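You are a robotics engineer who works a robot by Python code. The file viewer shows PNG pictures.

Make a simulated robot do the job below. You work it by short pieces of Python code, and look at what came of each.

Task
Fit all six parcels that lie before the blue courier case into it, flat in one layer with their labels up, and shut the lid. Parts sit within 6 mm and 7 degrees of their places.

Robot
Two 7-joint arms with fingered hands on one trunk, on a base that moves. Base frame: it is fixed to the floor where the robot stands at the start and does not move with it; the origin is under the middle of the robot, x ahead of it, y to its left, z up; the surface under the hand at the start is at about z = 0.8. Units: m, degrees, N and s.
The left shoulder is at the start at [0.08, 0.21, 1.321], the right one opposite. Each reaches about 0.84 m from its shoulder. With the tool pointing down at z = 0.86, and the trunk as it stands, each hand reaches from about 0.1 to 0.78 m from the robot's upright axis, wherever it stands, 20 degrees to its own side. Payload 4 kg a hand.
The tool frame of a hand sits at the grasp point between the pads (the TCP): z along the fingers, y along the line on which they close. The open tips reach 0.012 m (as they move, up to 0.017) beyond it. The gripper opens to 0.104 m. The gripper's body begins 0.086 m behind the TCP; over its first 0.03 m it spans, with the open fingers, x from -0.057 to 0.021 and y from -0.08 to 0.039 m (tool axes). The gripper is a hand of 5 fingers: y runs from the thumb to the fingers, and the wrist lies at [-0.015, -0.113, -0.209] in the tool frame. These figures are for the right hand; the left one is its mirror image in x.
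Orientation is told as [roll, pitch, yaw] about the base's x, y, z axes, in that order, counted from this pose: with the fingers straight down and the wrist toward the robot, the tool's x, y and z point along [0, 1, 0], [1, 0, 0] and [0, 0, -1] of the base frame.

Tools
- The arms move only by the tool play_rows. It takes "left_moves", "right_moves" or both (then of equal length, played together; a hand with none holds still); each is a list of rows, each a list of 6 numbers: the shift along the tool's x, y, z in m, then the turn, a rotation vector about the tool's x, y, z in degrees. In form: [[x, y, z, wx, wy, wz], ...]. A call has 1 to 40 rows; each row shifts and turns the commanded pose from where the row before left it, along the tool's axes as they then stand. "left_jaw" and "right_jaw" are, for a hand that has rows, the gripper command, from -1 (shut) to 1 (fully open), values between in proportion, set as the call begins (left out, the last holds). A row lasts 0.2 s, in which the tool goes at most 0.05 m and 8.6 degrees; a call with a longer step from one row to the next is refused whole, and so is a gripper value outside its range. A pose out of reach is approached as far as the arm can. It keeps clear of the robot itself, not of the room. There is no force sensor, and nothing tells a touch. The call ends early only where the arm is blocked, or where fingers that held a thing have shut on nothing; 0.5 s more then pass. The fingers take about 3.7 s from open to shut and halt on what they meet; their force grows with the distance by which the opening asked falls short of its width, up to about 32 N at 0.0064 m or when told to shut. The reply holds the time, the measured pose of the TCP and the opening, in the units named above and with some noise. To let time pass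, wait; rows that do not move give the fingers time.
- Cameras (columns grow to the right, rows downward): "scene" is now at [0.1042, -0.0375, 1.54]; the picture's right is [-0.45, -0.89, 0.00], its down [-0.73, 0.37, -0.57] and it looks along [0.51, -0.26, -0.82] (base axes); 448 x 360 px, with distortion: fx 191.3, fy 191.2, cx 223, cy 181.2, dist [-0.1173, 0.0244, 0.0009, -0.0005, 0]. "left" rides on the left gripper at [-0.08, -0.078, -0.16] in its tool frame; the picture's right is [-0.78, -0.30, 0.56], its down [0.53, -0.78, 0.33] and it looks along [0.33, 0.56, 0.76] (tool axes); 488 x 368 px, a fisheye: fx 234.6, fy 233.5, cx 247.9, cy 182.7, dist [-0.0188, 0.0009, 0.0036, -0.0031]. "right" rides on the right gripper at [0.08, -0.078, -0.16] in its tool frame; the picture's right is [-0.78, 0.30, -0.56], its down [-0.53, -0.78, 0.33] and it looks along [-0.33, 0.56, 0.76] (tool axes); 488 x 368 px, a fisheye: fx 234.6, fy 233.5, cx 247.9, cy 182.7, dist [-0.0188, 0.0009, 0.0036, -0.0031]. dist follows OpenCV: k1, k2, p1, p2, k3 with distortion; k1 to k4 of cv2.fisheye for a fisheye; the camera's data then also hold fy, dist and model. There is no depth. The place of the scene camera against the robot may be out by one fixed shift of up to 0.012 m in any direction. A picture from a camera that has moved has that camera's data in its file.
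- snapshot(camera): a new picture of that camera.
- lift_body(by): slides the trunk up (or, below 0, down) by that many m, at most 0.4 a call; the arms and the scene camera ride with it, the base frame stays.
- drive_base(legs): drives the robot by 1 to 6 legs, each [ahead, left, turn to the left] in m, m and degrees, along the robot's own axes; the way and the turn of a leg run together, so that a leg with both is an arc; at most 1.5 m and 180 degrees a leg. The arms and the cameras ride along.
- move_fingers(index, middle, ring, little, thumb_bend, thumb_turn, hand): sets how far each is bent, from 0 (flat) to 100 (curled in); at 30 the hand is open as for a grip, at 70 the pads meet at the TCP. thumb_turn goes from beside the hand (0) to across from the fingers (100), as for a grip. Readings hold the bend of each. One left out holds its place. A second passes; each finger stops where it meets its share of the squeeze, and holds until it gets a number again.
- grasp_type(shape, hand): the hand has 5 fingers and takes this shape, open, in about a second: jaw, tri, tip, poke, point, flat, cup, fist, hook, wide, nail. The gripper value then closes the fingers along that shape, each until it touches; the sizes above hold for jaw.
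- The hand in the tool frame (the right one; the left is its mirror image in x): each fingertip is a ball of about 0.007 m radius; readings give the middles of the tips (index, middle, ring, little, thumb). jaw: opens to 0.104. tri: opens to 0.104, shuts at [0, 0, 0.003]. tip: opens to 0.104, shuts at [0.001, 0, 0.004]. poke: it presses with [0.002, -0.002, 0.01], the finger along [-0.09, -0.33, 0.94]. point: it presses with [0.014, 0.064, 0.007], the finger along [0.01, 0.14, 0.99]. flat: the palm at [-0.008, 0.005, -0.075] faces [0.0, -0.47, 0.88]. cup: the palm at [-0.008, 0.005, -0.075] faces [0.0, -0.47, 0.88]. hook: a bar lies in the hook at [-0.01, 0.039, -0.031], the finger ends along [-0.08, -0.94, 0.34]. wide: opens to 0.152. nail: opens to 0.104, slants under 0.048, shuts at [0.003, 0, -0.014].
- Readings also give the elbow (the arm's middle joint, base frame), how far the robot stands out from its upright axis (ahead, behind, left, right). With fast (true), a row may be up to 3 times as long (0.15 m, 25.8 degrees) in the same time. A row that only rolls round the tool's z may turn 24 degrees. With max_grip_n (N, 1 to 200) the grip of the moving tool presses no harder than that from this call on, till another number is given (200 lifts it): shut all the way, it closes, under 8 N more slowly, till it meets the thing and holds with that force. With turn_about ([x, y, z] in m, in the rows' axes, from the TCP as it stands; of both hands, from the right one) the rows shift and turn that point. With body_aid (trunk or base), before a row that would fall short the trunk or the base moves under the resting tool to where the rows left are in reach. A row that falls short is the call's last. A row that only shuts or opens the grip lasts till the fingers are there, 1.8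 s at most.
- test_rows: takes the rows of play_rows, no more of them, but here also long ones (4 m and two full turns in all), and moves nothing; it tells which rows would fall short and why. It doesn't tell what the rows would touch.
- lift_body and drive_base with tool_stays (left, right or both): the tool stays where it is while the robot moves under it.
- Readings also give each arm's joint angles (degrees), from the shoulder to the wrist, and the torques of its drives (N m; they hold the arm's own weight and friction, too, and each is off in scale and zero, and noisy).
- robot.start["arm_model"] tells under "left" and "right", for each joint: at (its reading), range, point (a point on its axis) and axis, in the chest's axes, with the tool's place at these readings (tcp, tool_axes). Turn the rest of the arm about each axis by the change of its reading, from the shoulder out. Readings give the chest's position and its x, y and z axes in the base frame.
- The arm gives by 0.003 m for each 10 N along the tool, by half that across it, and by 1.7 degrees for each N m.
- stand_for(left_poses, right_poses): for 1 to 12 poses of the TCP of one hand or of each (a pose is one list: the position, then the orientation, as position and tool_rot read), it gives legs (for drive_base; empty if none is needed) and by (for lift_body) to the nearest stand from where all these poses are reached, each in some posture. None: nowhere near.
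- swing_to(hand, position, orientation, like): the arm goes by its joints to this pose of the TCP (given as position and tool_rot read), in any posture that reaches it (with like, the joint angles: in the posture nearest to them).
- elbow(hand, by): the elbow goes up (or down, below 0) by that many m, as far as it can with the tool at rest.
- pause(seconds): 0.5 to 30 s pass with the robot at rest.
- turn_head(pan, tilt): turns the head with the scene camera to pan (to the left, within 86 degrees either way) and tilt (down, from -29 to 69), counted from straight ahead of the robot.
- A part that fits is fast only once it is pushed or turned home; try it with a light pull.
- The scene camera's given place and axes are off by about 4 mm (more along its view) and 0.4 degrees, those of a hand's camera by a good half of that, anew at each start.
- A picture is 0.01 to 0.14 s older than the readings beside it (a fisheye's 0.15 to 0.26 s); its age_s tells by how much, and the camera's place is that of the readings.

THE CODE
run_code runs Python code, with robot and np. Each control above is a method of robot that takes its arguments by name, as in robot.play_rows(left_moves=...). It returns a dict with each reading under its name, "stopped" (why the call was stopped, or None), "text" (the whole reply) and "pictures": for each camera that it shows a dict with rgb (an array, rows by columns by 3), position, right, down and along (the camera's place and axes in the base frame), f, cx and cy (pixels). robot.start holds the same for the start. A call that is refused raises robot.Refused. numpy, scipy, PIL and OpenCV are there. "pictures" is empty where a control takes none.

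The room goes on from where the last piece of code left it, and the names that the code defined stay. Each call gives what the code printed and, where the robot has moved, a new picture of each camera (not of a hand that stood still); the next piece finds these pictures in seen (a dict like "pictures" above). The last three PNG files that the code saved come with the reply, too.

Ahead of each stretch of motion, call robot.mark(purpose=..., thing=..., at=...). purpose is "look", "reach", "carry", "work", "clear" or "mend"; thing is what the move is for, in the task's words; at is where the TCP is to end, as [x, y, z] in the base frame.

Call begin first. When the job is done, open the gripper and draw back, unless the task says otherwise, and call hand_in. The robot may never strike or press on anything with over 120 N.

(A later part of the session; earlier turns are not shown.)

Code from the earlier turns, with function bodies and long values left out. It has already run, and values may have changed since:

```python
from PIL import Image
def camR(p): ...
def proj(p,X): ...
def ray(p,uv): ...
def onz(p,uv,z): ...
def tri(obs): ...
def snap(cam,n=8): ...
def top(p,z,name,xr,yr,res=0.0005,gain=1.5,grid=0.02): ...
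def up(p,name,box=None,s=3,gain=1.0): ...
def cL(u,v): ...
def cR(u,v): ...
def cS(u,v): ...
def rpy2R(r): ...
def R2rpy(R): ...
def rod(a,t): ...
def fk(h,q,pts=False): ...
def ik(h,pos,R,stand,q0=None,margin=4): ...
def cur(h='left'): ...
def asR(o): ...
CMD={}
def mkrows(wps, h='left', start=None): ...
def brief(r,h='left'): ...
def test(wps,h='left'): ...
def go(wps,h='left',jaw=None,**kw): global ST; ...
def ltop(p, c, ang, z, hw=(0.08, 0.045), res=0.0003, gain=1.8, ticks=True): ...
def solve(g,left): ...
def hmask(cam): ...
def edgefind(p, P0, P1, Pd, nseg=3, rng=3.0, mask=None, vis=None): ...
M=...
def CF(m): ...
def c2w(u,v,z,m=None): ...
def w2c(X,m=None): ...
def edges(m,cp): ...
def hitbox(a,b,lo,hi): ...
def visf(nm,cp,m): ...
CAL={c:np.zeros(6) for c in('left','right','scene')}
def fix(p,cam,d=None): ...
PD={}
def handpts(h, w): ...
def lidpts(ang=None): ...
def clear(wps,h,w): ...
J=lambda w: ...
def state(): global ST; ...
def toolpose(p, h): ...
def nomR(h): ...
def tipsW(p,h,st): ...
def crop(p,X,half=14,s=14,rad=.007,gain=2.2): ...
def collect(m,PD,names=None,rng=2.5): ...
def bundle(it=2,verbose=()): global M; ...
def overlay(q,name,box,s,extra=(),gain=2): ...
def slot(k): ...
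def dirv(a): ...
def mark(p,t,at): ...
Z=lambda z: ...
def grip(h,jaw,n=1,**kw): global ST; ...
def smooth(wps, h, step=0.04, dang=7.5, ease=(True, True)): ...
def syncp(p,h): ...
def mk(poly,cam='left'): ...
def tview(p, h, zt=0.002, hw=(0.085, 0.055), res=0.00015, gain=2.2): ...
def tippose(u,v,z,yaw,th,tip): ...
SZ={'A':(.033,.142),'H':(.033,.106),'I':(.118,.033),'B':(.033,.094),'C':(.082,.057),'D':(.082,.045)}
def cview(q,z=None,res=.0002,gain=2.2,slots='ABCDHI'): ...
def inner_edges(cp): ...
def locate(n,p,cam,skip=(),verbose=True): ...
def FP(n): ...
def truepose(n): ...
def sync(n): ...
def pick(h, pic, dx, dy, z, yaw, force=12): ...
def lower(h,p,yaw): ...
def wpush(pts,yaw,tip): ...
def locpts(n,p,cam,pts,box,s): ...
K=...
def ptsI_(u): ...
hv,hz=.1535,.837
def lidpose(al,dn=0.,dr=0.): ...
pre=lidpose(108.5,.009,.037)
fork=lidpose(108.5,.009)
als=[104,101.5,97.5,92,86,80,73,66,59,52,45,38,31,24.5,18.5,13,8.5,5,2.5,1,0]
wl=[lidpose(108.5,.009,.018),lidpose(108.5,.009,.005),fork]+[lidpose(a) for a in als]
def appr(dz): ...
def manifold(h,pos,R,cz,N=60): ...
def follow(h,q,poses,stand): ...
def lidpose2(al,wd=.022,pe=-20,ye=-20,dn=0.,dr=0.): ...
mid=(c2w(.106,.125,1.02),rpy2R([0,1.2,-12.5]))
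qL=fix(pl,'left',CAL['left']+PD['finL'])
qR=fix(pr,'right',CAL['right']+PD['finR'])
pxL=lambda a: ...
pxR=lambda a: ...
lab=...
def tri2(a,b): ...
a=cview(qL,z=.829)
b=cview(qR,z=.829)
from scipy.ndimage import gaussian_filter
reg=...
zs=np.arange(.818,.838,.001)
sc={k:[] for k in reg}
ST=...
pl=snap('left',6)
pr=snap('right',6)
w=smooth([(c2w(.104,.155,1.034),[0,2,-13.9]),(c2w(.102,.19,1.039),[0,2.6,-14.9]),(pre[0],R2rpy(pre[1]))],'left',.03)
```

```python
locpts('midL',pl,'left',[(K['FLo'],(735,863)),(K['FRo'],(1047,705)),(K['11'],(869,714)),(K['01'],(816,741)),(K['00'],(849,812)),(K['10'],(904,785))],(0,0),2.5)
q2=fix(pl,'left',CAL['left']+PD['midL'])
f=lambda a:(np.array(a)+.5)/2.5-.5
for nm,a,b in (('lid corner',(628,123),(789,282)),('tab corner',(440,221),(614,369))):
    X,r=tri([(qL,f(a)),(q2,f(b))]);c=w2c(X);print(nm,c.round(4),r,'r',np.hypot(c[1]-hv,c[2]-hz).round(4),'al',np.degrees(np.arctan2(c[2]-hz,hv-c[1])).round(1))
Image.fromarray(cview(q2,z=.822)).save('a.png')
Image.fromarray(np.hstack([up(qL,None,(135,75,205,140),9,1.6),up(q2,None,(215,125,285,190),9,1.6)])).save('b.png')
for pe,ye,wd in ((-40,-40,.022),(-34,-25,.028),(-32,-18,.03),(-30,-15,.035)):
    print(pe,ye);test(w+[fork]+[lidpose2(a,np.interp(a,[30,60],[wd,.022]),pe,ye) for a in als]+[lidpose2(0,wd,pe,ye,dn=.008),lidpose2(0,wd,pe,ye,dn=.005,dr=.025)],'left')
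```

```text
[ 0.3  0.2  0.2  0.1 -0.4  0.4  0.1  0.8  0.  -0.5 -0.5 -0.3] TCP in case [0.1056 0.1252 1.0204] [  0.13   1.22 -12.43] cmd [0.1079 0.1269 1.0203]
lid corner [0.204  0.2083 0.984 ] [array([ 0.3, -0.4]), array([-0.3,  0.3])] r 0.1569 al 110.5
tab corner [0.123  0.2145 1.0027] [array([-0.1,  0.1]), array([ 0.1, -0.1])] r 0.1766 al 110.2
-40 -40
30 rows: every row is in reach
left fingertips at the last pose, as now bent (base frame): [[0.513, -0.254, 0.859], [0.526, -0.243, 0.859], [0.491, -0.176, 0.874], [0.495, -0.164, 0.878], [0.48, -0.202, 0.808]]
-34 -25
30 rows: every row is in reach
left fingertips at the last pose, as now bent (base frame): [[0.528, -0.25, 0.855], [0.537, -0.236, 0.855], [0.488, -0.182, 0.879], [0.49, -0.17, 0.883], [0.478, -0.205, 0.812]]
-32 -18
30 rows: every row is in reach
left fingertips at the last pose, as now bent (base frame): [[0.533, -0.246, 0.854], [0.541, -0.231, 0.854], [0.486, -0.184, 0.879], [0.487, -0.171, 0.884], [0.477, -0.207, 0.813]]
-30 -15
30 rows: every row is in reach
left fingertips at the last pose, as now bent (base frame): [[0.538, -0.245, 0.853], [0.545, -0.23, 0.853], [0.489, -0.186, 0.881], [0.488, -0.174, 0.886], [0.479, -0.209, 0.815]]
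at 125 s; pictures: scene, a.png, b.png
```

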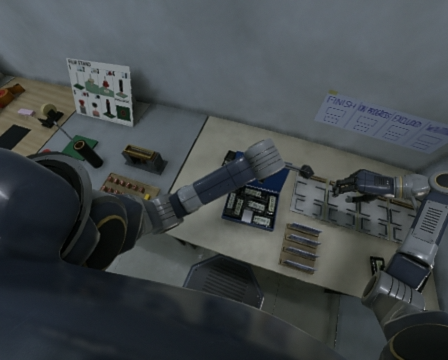

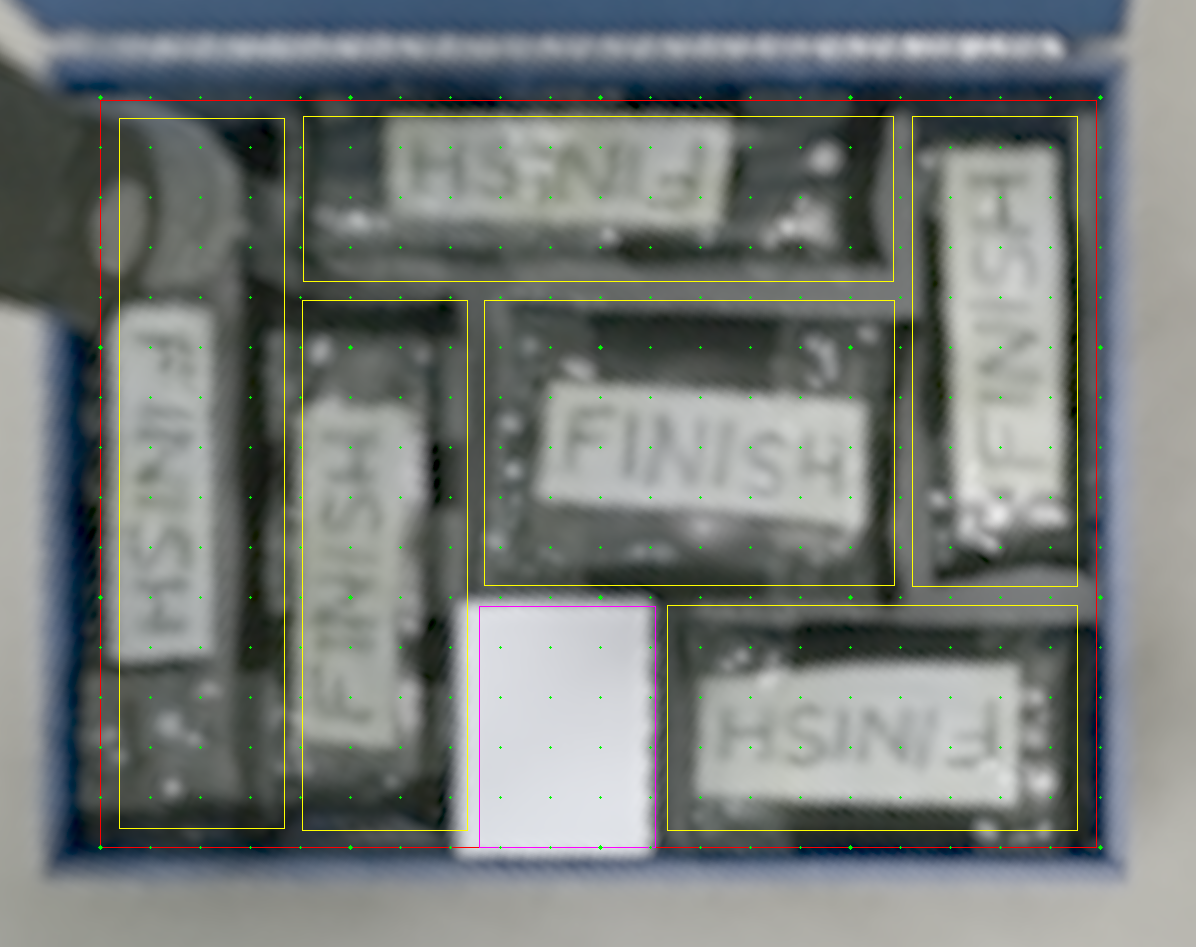

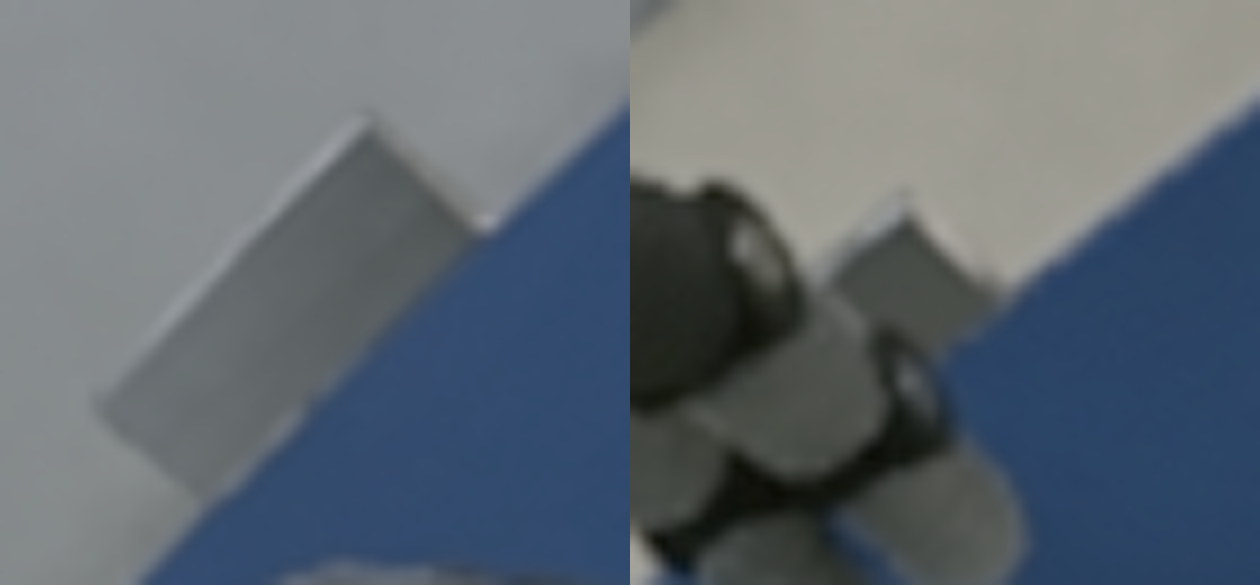

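```python
sync('midL')
PE,YE=-34,-25
w=smooth([(c2w(.104,.155,1.033),[0,2,-13.9]),(c2w(.102,.19,1.036),[0,2.6,-14.9]),(c2w(.102,.214,1.024),[0,3,-15.2]),(c2w(.102,.213,1.008),[0,3,-15.2]),(c2w(.102,.209,.996),[0,3,-15.2])],'left',.022)
a1=[104,101.5,97.5,92,86,80,73,66,60,56,54.5]
w1=w+[lidpose2(a,.024,PE,YE) for a in a1]
print(np.array([w2c(x[0]) for x in w1]).round(3))
if 'every row' in test(w1,'left'):
    mark('work','lid',wl[-1][0])
    go(w1,'left',jaw=J(.024))
    pl=snap('left',6);pr=snap('right',6);ps=snap('scene',4)
    up(pl,'l.png',None,2.5,1.6);up(pr,'r.png',(120,40,300,220),6,1.6);up(ps,'s.png',(190,110,330,250),6,1.5)
```

```text
sync mm [-1.4  2.6  0.1]
[[0.105 0.13  1.023]
 [0.105 0.139 1.028]
 [0.104 0.155 1.033]
 [0.103 0.174 1.035]
 [0.102 0.195 1.035]
 [0.102 0.213 1.027]
 [0.102 0.213 1.011]
 [0.102 0.211 1.001]
 [0.102 0.209 0.996]
 [0.102 0.205 0.997]
 [0.103 0.198 0.999]
 [0.103 0.187 1.001]
 [0.103 0.171 1.003]
 [0.103 0.154 1.004]
 [0.104 0.136 1.002]
 [0.104 0.116 0.998]
 [0.104 0.097 0.992]
 [0.105 0.081 0.985]
 [0.105 0.07  0.979]
 [0.105 0.067 0.977]]
20 rows: every row is in reach
left fingertips at the last pose, as now bent (base frame): [[0.631, -0.263, 0.982], [0.638, -0.248, 0.982], [0.592, -0.208, 1.028], [0.593, -0.196, 1.035], [0.565, -0.223, 0.964]]
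t 129.4 stopped None pos [0.598, -0.2381, 0.9762] rot [0.1, -13.4, -24.7] w 0.0247 
 q [15.7, -15.3, -49.9, 113.8, -31.5, -56.5, 24.8] elbow [0.2531, 0.0488, 1.0634] chest [0.2161, -0.153, 1.3502] 
 tq [0.39, 1.77, -0.83, 6.79, -0.46, 0.87, -0.05] bend [61.0, 60.0, 95.0, 96.0, 60.0, 100.0] 
 tips [[-0.0091, 0.0175, 0.0039], [0.0087, 0.0193, 0.0044], [0.0253, -0.0065, -0.0563], [0.0372, -0.0072, -0.062], [-0.0003, -0.0202, 0.0029]]
 err mm [-1.4  0.4 -0.7]
at 129 s; pictures: scene, left, l.png, r.png, s.png
```

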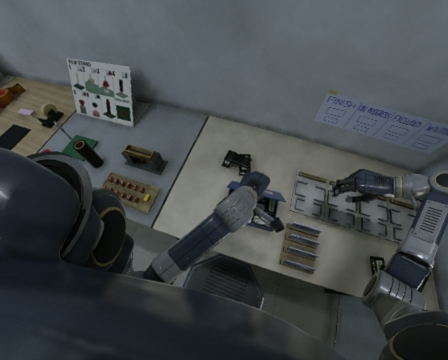

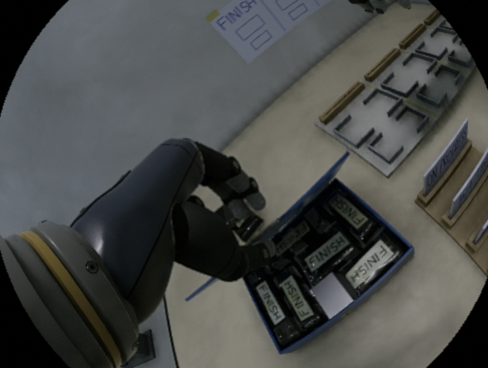

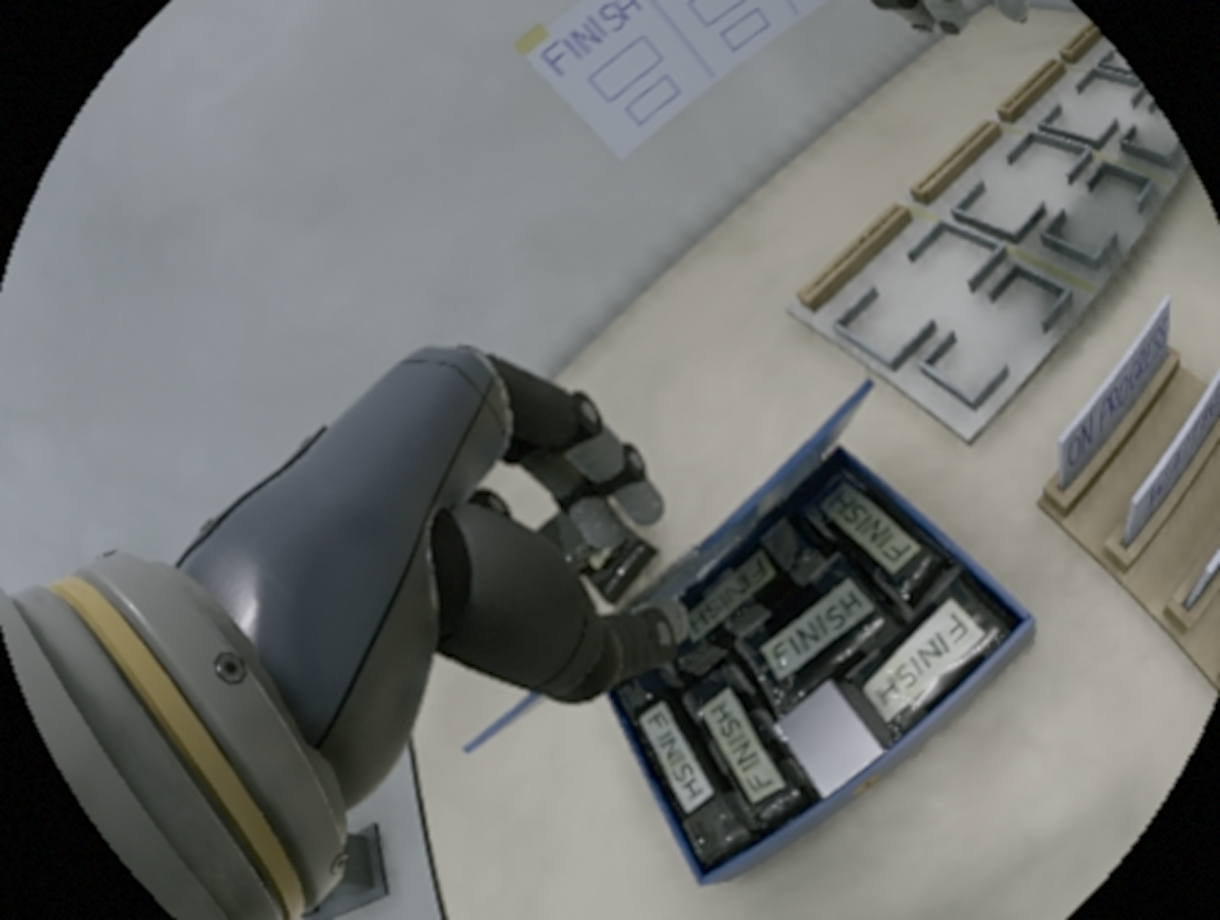

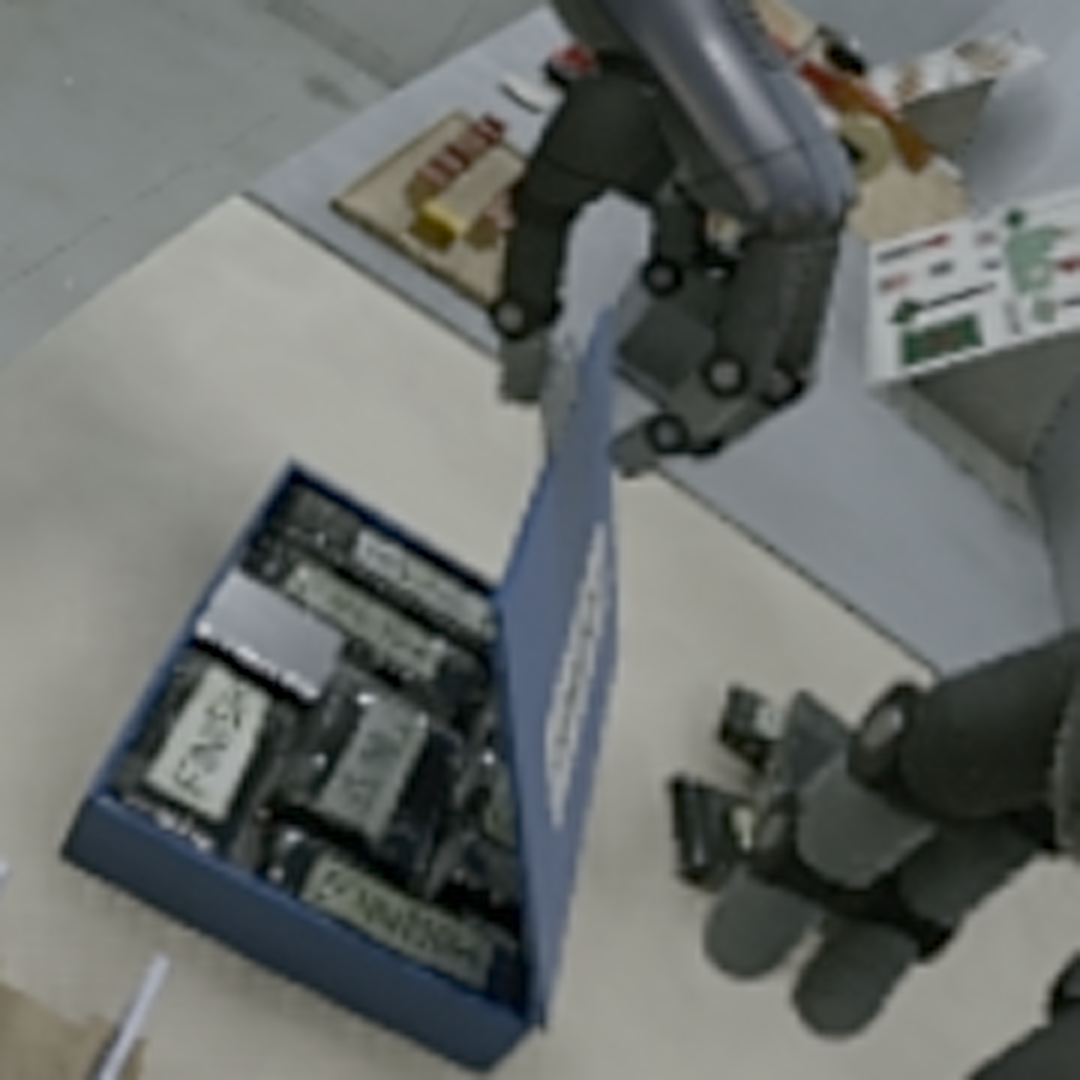

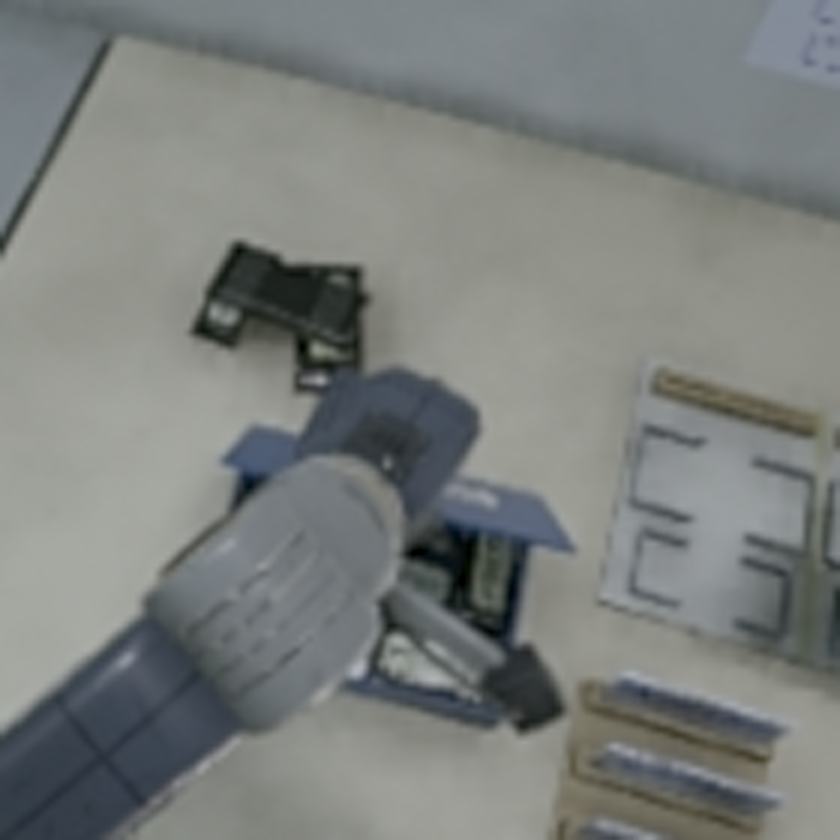

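```python
locpts('halfL',pl,'left',[(K['FLo'],(701,883)),(K['FRo'],(1034,616)),(K['11'],(829,681)),(K['00'],(823,798)),(K['10'],(884,751)),(K['FLi'],(705,870)),(K['FRi'],(1021,617))],(0,0),2.5)
q3=fix(pl,'left',CAL['left']+PD['halfL'])
for al in (52,53,54,55,56,57,58):
    a=np.radians(al);print(al,((proj(q3,np.array([c2w(u,hv-.158*np.cos(a),hz+.158*np.sin(a)) for u in (-.004,.2035)]))+.5)*2.5).round())
print(w2c(np.ravel(onz(q3,f((870,785)),.82))).round(4))
up(pl,'l.png',(310,280,390,345),12,1.8);up(pr,'r.png',(190,75,260,130),14,1.8)
a2=[53,49.5,44.5,38,31,24.5,18.5,13,8.5,5,2.5,1,0]
w2=[lidpose2(a,.028,PE,YE) for a in a2]+[lidpose2(0,.028,PE,YE,dn=.002),lidpose2(0,.028,PE,YE,dn=.004,dr=.001)]
for x in w2[-4:]: print(w2c(x[0]+x[1]@[0,-.022,.003]).round(4),w2c(x[0]+x[1]@[-.009,.021,.004]).round(4))
test(w2,'left')
```

```text
[-0.4  0.3 -0.1  0.3  0.2 -0.7  0.7 -1.1 -0.3 -0.4 -0.9  1.5  0.3  0.3] TCP in case [0.1055 0.0642 0.9763] [  0.08 -13.47 -24.64] cmd [0.105  0.0667 0.9769]
52 [[472. 761.]
 [884. 389.]]
53 [[468. 756.]
 [878. 383.]]
54 [[464. 751.]
 [872. 378.]]
55 [[459. 746.]
 [866. 372.]]
56 [[455. 740.]
 [860. 366.]]
57 [[451. 735.]
 [855. 361.]]
58 [[447. 730.]
 [849. 355.]]
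[ 0.094  -0.0077  0.82  ]
[ 0.1    -0.0181  0.8305] [0.1234 0.011  0.8536]
[ 0.1    -0.018   0.8275] [0.1235 0.011  0.8507]
[ 0.1    -0.018   0.8255] [0.1235 0.011  0.8487]
[ 0.1    -0.019   0.8235] [0.1235 0.01   0.8467]
15 rows: every row is in reach
left fingertips at the last pose, as now bent (base frame): [[0.538, -0.246, 0.845], [0.549, -0.232, 0.845], [0.513, -0.188, 0.881], [0.516, -0.175, 0.885], [0.516, -0.221, 0.824]]
at 129 s; pictures: scene, l.png, r.png
```

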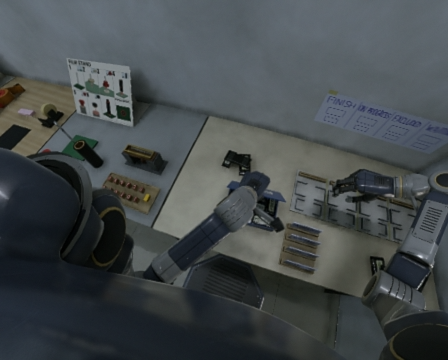

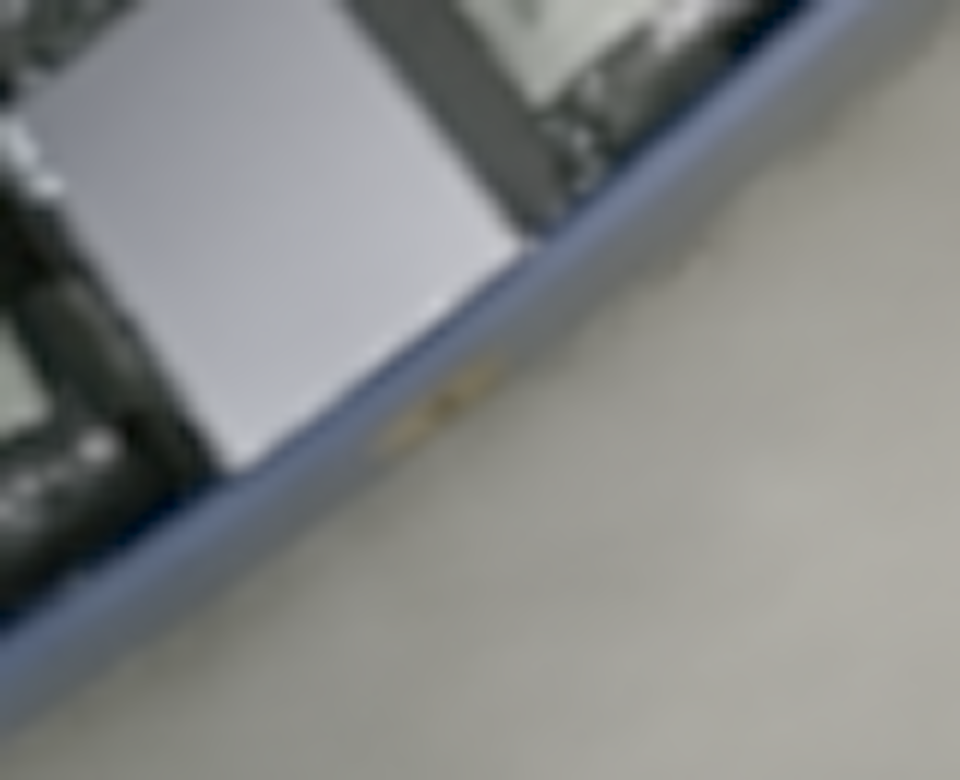

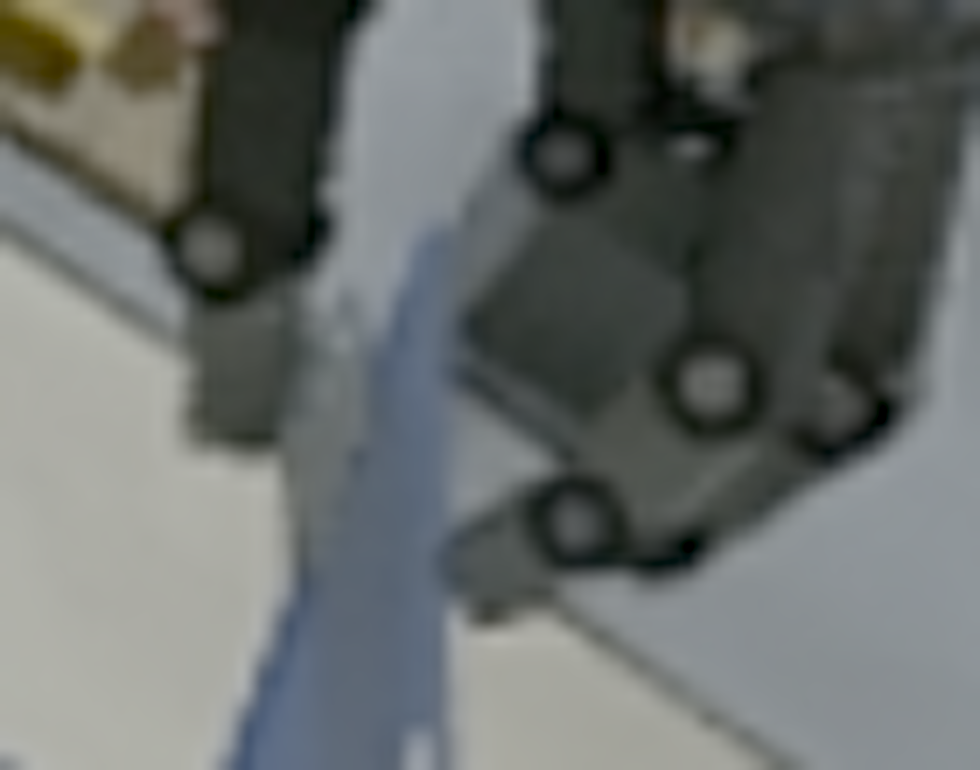

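```python
sync('halfL')
WD=.031
w2=[lidpose2(a,np.interp(a,[40,54],[WD,.024]),PE,YE,dr=-.001) for a in a2]+[lidpose2(0,WD,PE,YE,dn=.003,dr=-.0005),lidpose2(0,WD,PE,YE,dn=.006,dr=.0005)]
if 'every row' in test(w2,'left'):
    mark('work','lid',w2[-1][0])
    go(w2,'left',jaw=J(WD))
    pl=snap('left',6);pr=snap('right',6);ps=snap('scene',4)
    up(pl,'l.png',None,2.5,1.6);up(pr,'r.png',(110,70,270,230),6,1.6);up(ps,'s.png',(190,130,330,270),6,1.5)
```

```text
sync mm [-2.5 -0.1 -0.6]
15 rows: every row is in reach
left fingertips at the last pose, as now bent (base frame): [[0.542, -0.247, 0.844], [0.553, -0.233, 0.845], [0.517, -0.189, 0.88], [0.52, -0.176, 0.884], [0.52, -0.221, 0.823]]
t 133.1 stopped None pos [0.5329, -0.2297, 0.8368] rot [0.0, -33.8, -34.2] w 0.0312 
 q [27.2, -39.1, -27.6, 83.1, -44.6, 22.6, 17.6] elbow [0.1442, 0.0018, 1.1319] chest [0.2156, -0.1529, 1.3513] 
 tq [0.92, -3.17, -1.84, 5.82, 0.17, 1.14, -0.12] bend [58.0, 58.0, 95.0, 96.0, 58.0, 100.0] 
 tips [[-0.0088, 0.0222, 0.0041], [0.0092, 0.0229, 0.0045], [0.0253, -0.0065, -0.0563], [0.0372, -0.0072, -0.062], [-0.0001, -0.0228, 0.0025]]
 err mm [ 2.1  0.2 -0.3]
at 133 s; pictures: scene, left, l.png, r.png, s.png
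```

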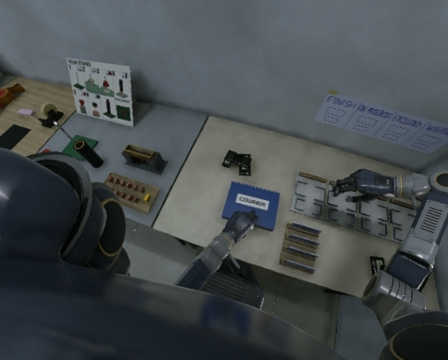

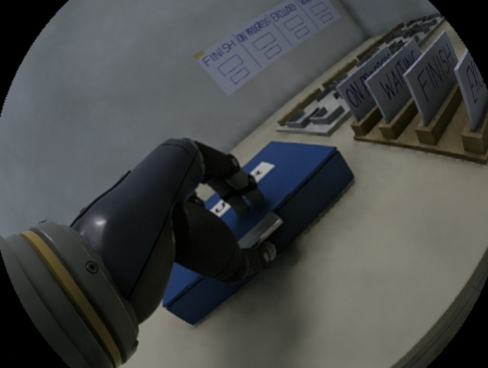

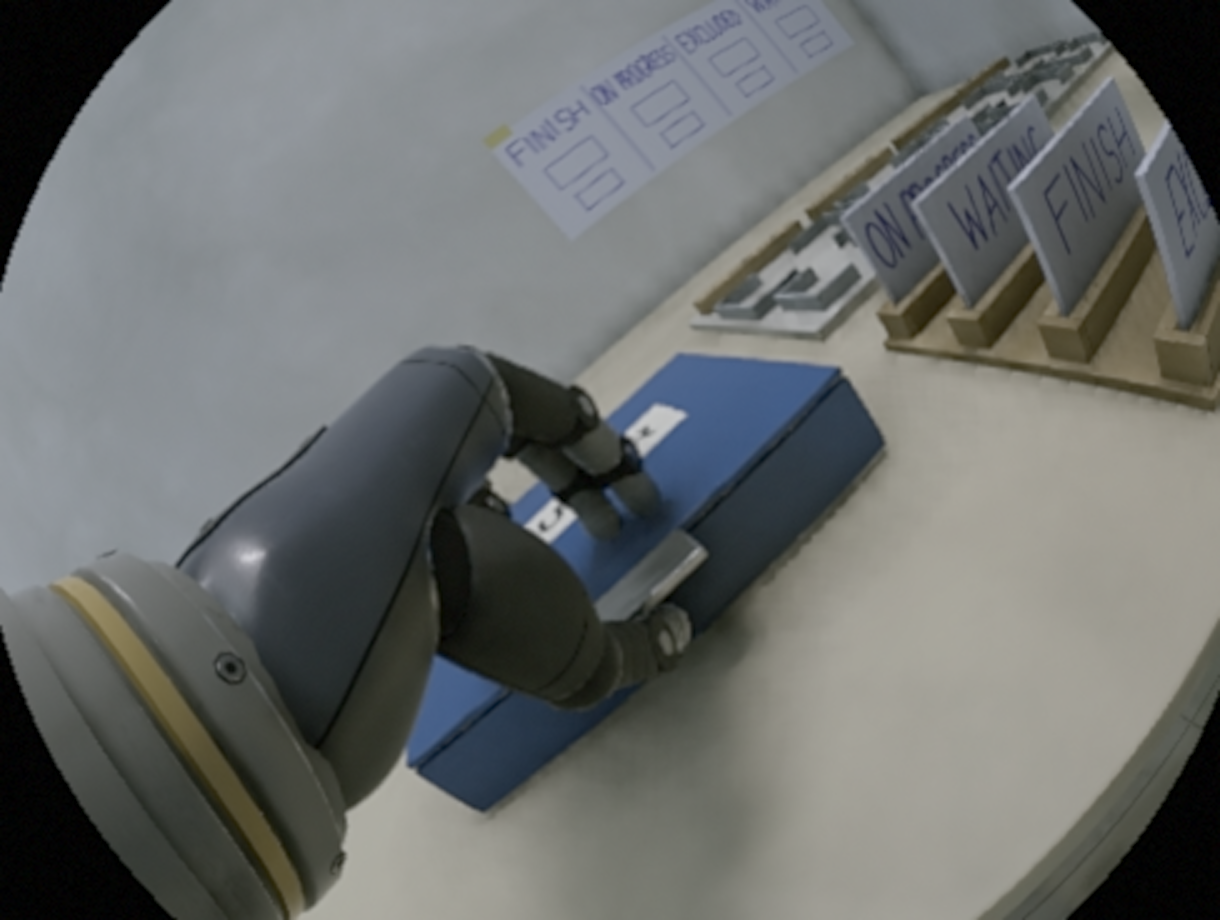

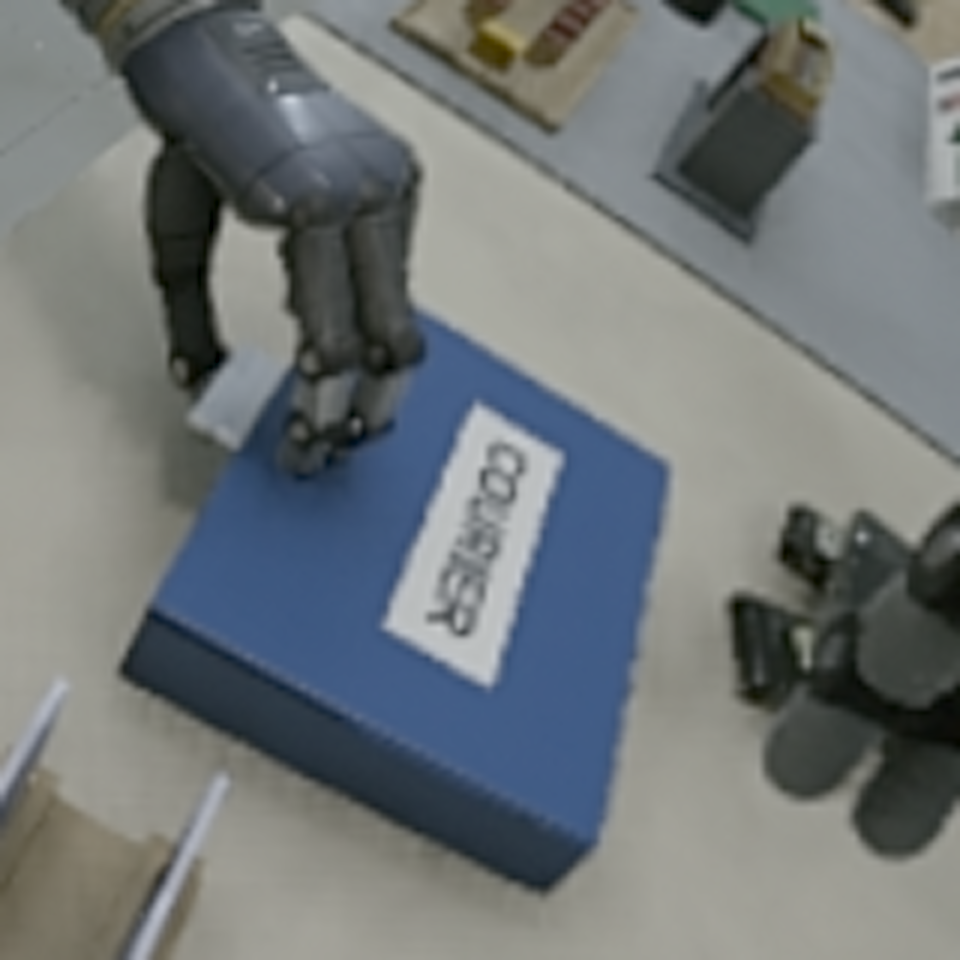

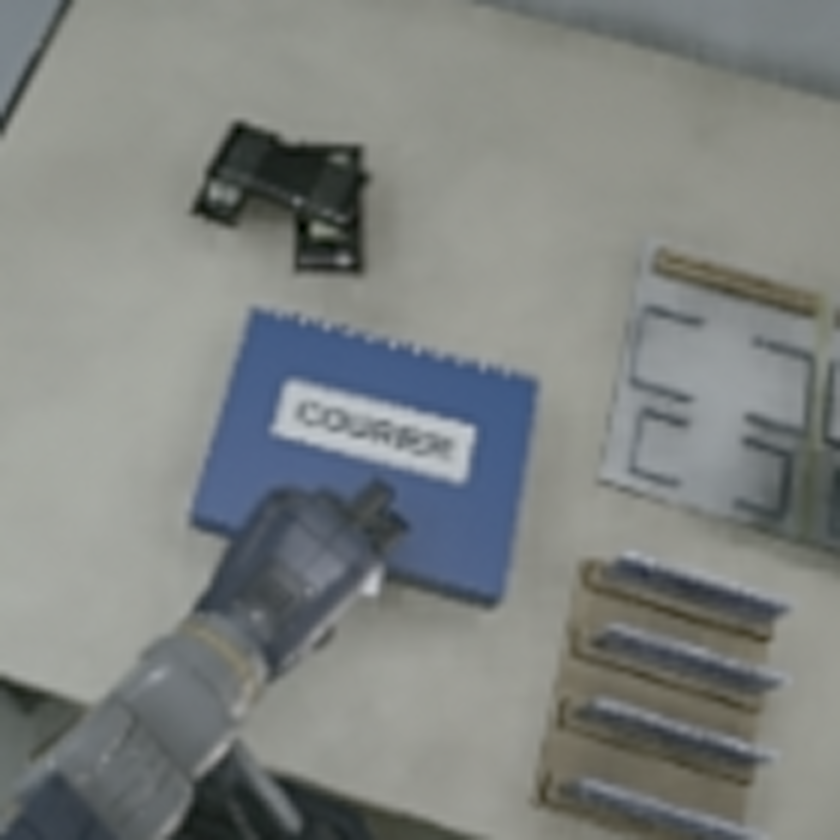

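```python
c0=w2c(CMD['left'][0]);o0=R2rpy(CMD['left'][1]);print(c0,o0)
w3=smooth([(c2w(c0[0]-.004,c0[1]-.012,c0[2]),o0),(c2w(c0[0]-.010,c0[1]-.026,c0[2]+.003),o0),(c2w(c0[0]-.035,c0[1]-.04,c0[2]+.045),[0,-30,-32]),(c2w(.0,-.045,.965),[0,-22,-25])],'left',.035)
print(np.array([w2c(p+R@[0,-.0228,.0025]) for p,R in mkrows(w3,'left')[1]]).round(3))
plshut=pl;prshut=pr
if 'every row' in test(w3,'left'):
    mark('clear','lid',w3[-1][0])
    go(w3,'left',jaw=1)
    pl=snap('left',8);pr=snap('right',8);ps=snap('scene',6)
    up(pl,'l.png',None,2.5,1.6);Image.fromarray(np.hstack([up(prshut,None,(120,105,230,230),6,1.8),up(pr,None,(120,105,230,230),6,1.8)])).save('r.png');up(ps,'s.png',None,2.5,1.4)
```

```text
[ 0.10752464 -0.00236337  0.83712815] [  0.         -34.         -34.23050438]
[[ 0.098 -0.026  0.822]
 [ 0.092 -0.041  0.824]
 [ 0.08  -0.053  0.841]
 [ 0.066 -0.059  0.868]
 [ 0.047 -0.063  0.894]
 [ 0.028 -0.065  0.918]
 [ 0.012 -0.066  0.937]
 [ 0.    -0.065  0.948]
 [-0.005 -0.064  0.954]]
9 rows: every row is in reach
left fingertips at the last pose, as now bent (base frame): [[0.525, -0.134, 0.97], [0.533, -0.118, 0.97], [0.494, -0.083, 1.014], [0.497, -0.07, 1.019], [0.49, -0.108, 0.954]]
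t 135.3 stopped None pos [0.5074, -0.1174, 0.9654] rot [-0.2, -21.8, -25.2] w 0.0977 
 q [-4.3, -57.1, -13.8, 125.3, -38.8, -12.0, 29.4] elbow [0.1015, 0.1242, 1.2056] chest [0.2138, -0.1522, 1.3498] 
 tq [0.9, -3.77, -0.89, 6.87, -0.26, 1.02, -0.13] bend [30.0, 30.0, 95.0, 96.0, 34.0, 98.0] 
 tips [[-0.009, 0.0601, 0.003], [0.0094, 0.0591, 0.004], [0.0253, -0.0065, -0.0563], [0.0372, -0.0072, -0.062], [0.0002, -0.0591, 0.0014]]
 err mm [ 1.4 -0.5  0.4]
at 141 s; pictures: scene, left, l.png, r.png, s.png
```

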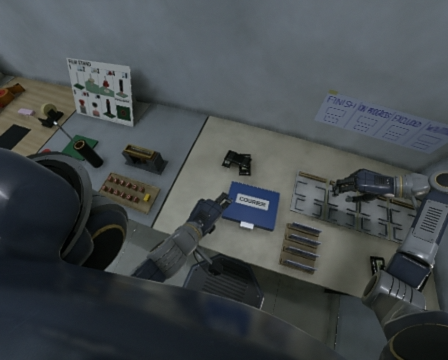

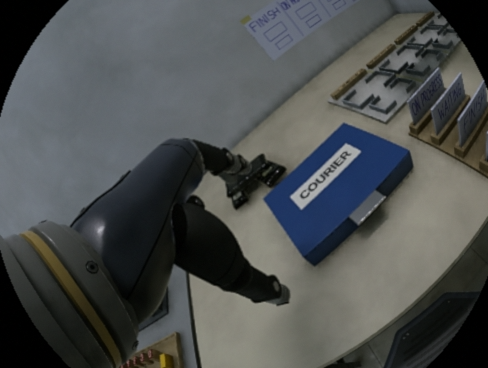

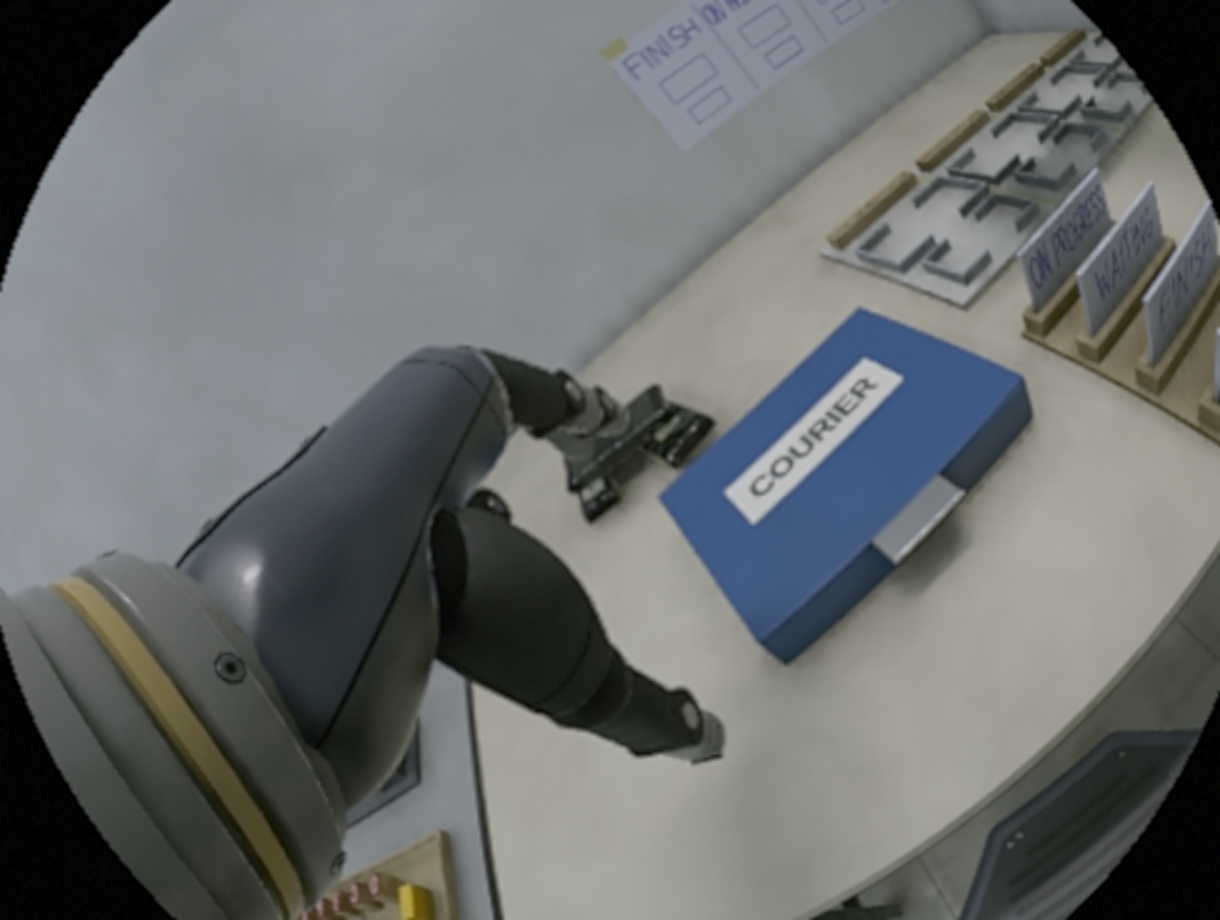

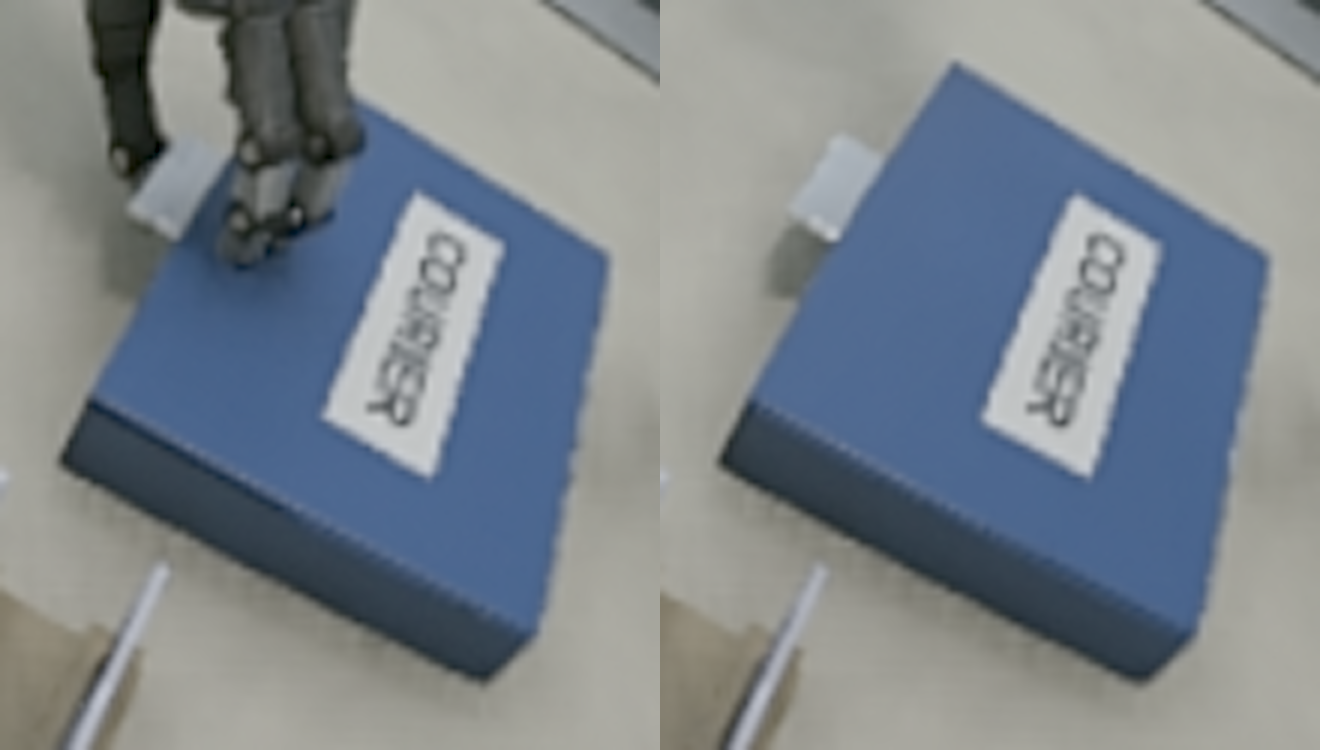

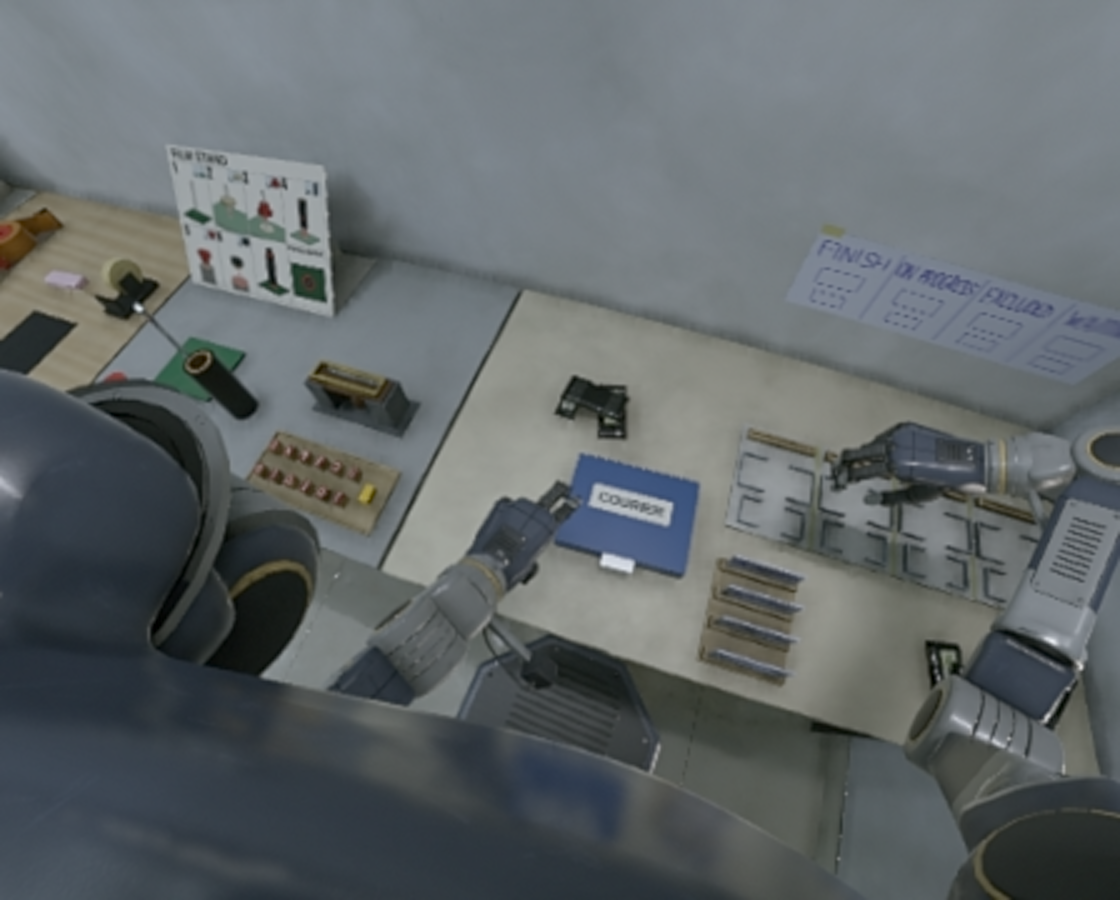

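Request:
hand_in()

```text
Handed in.
```

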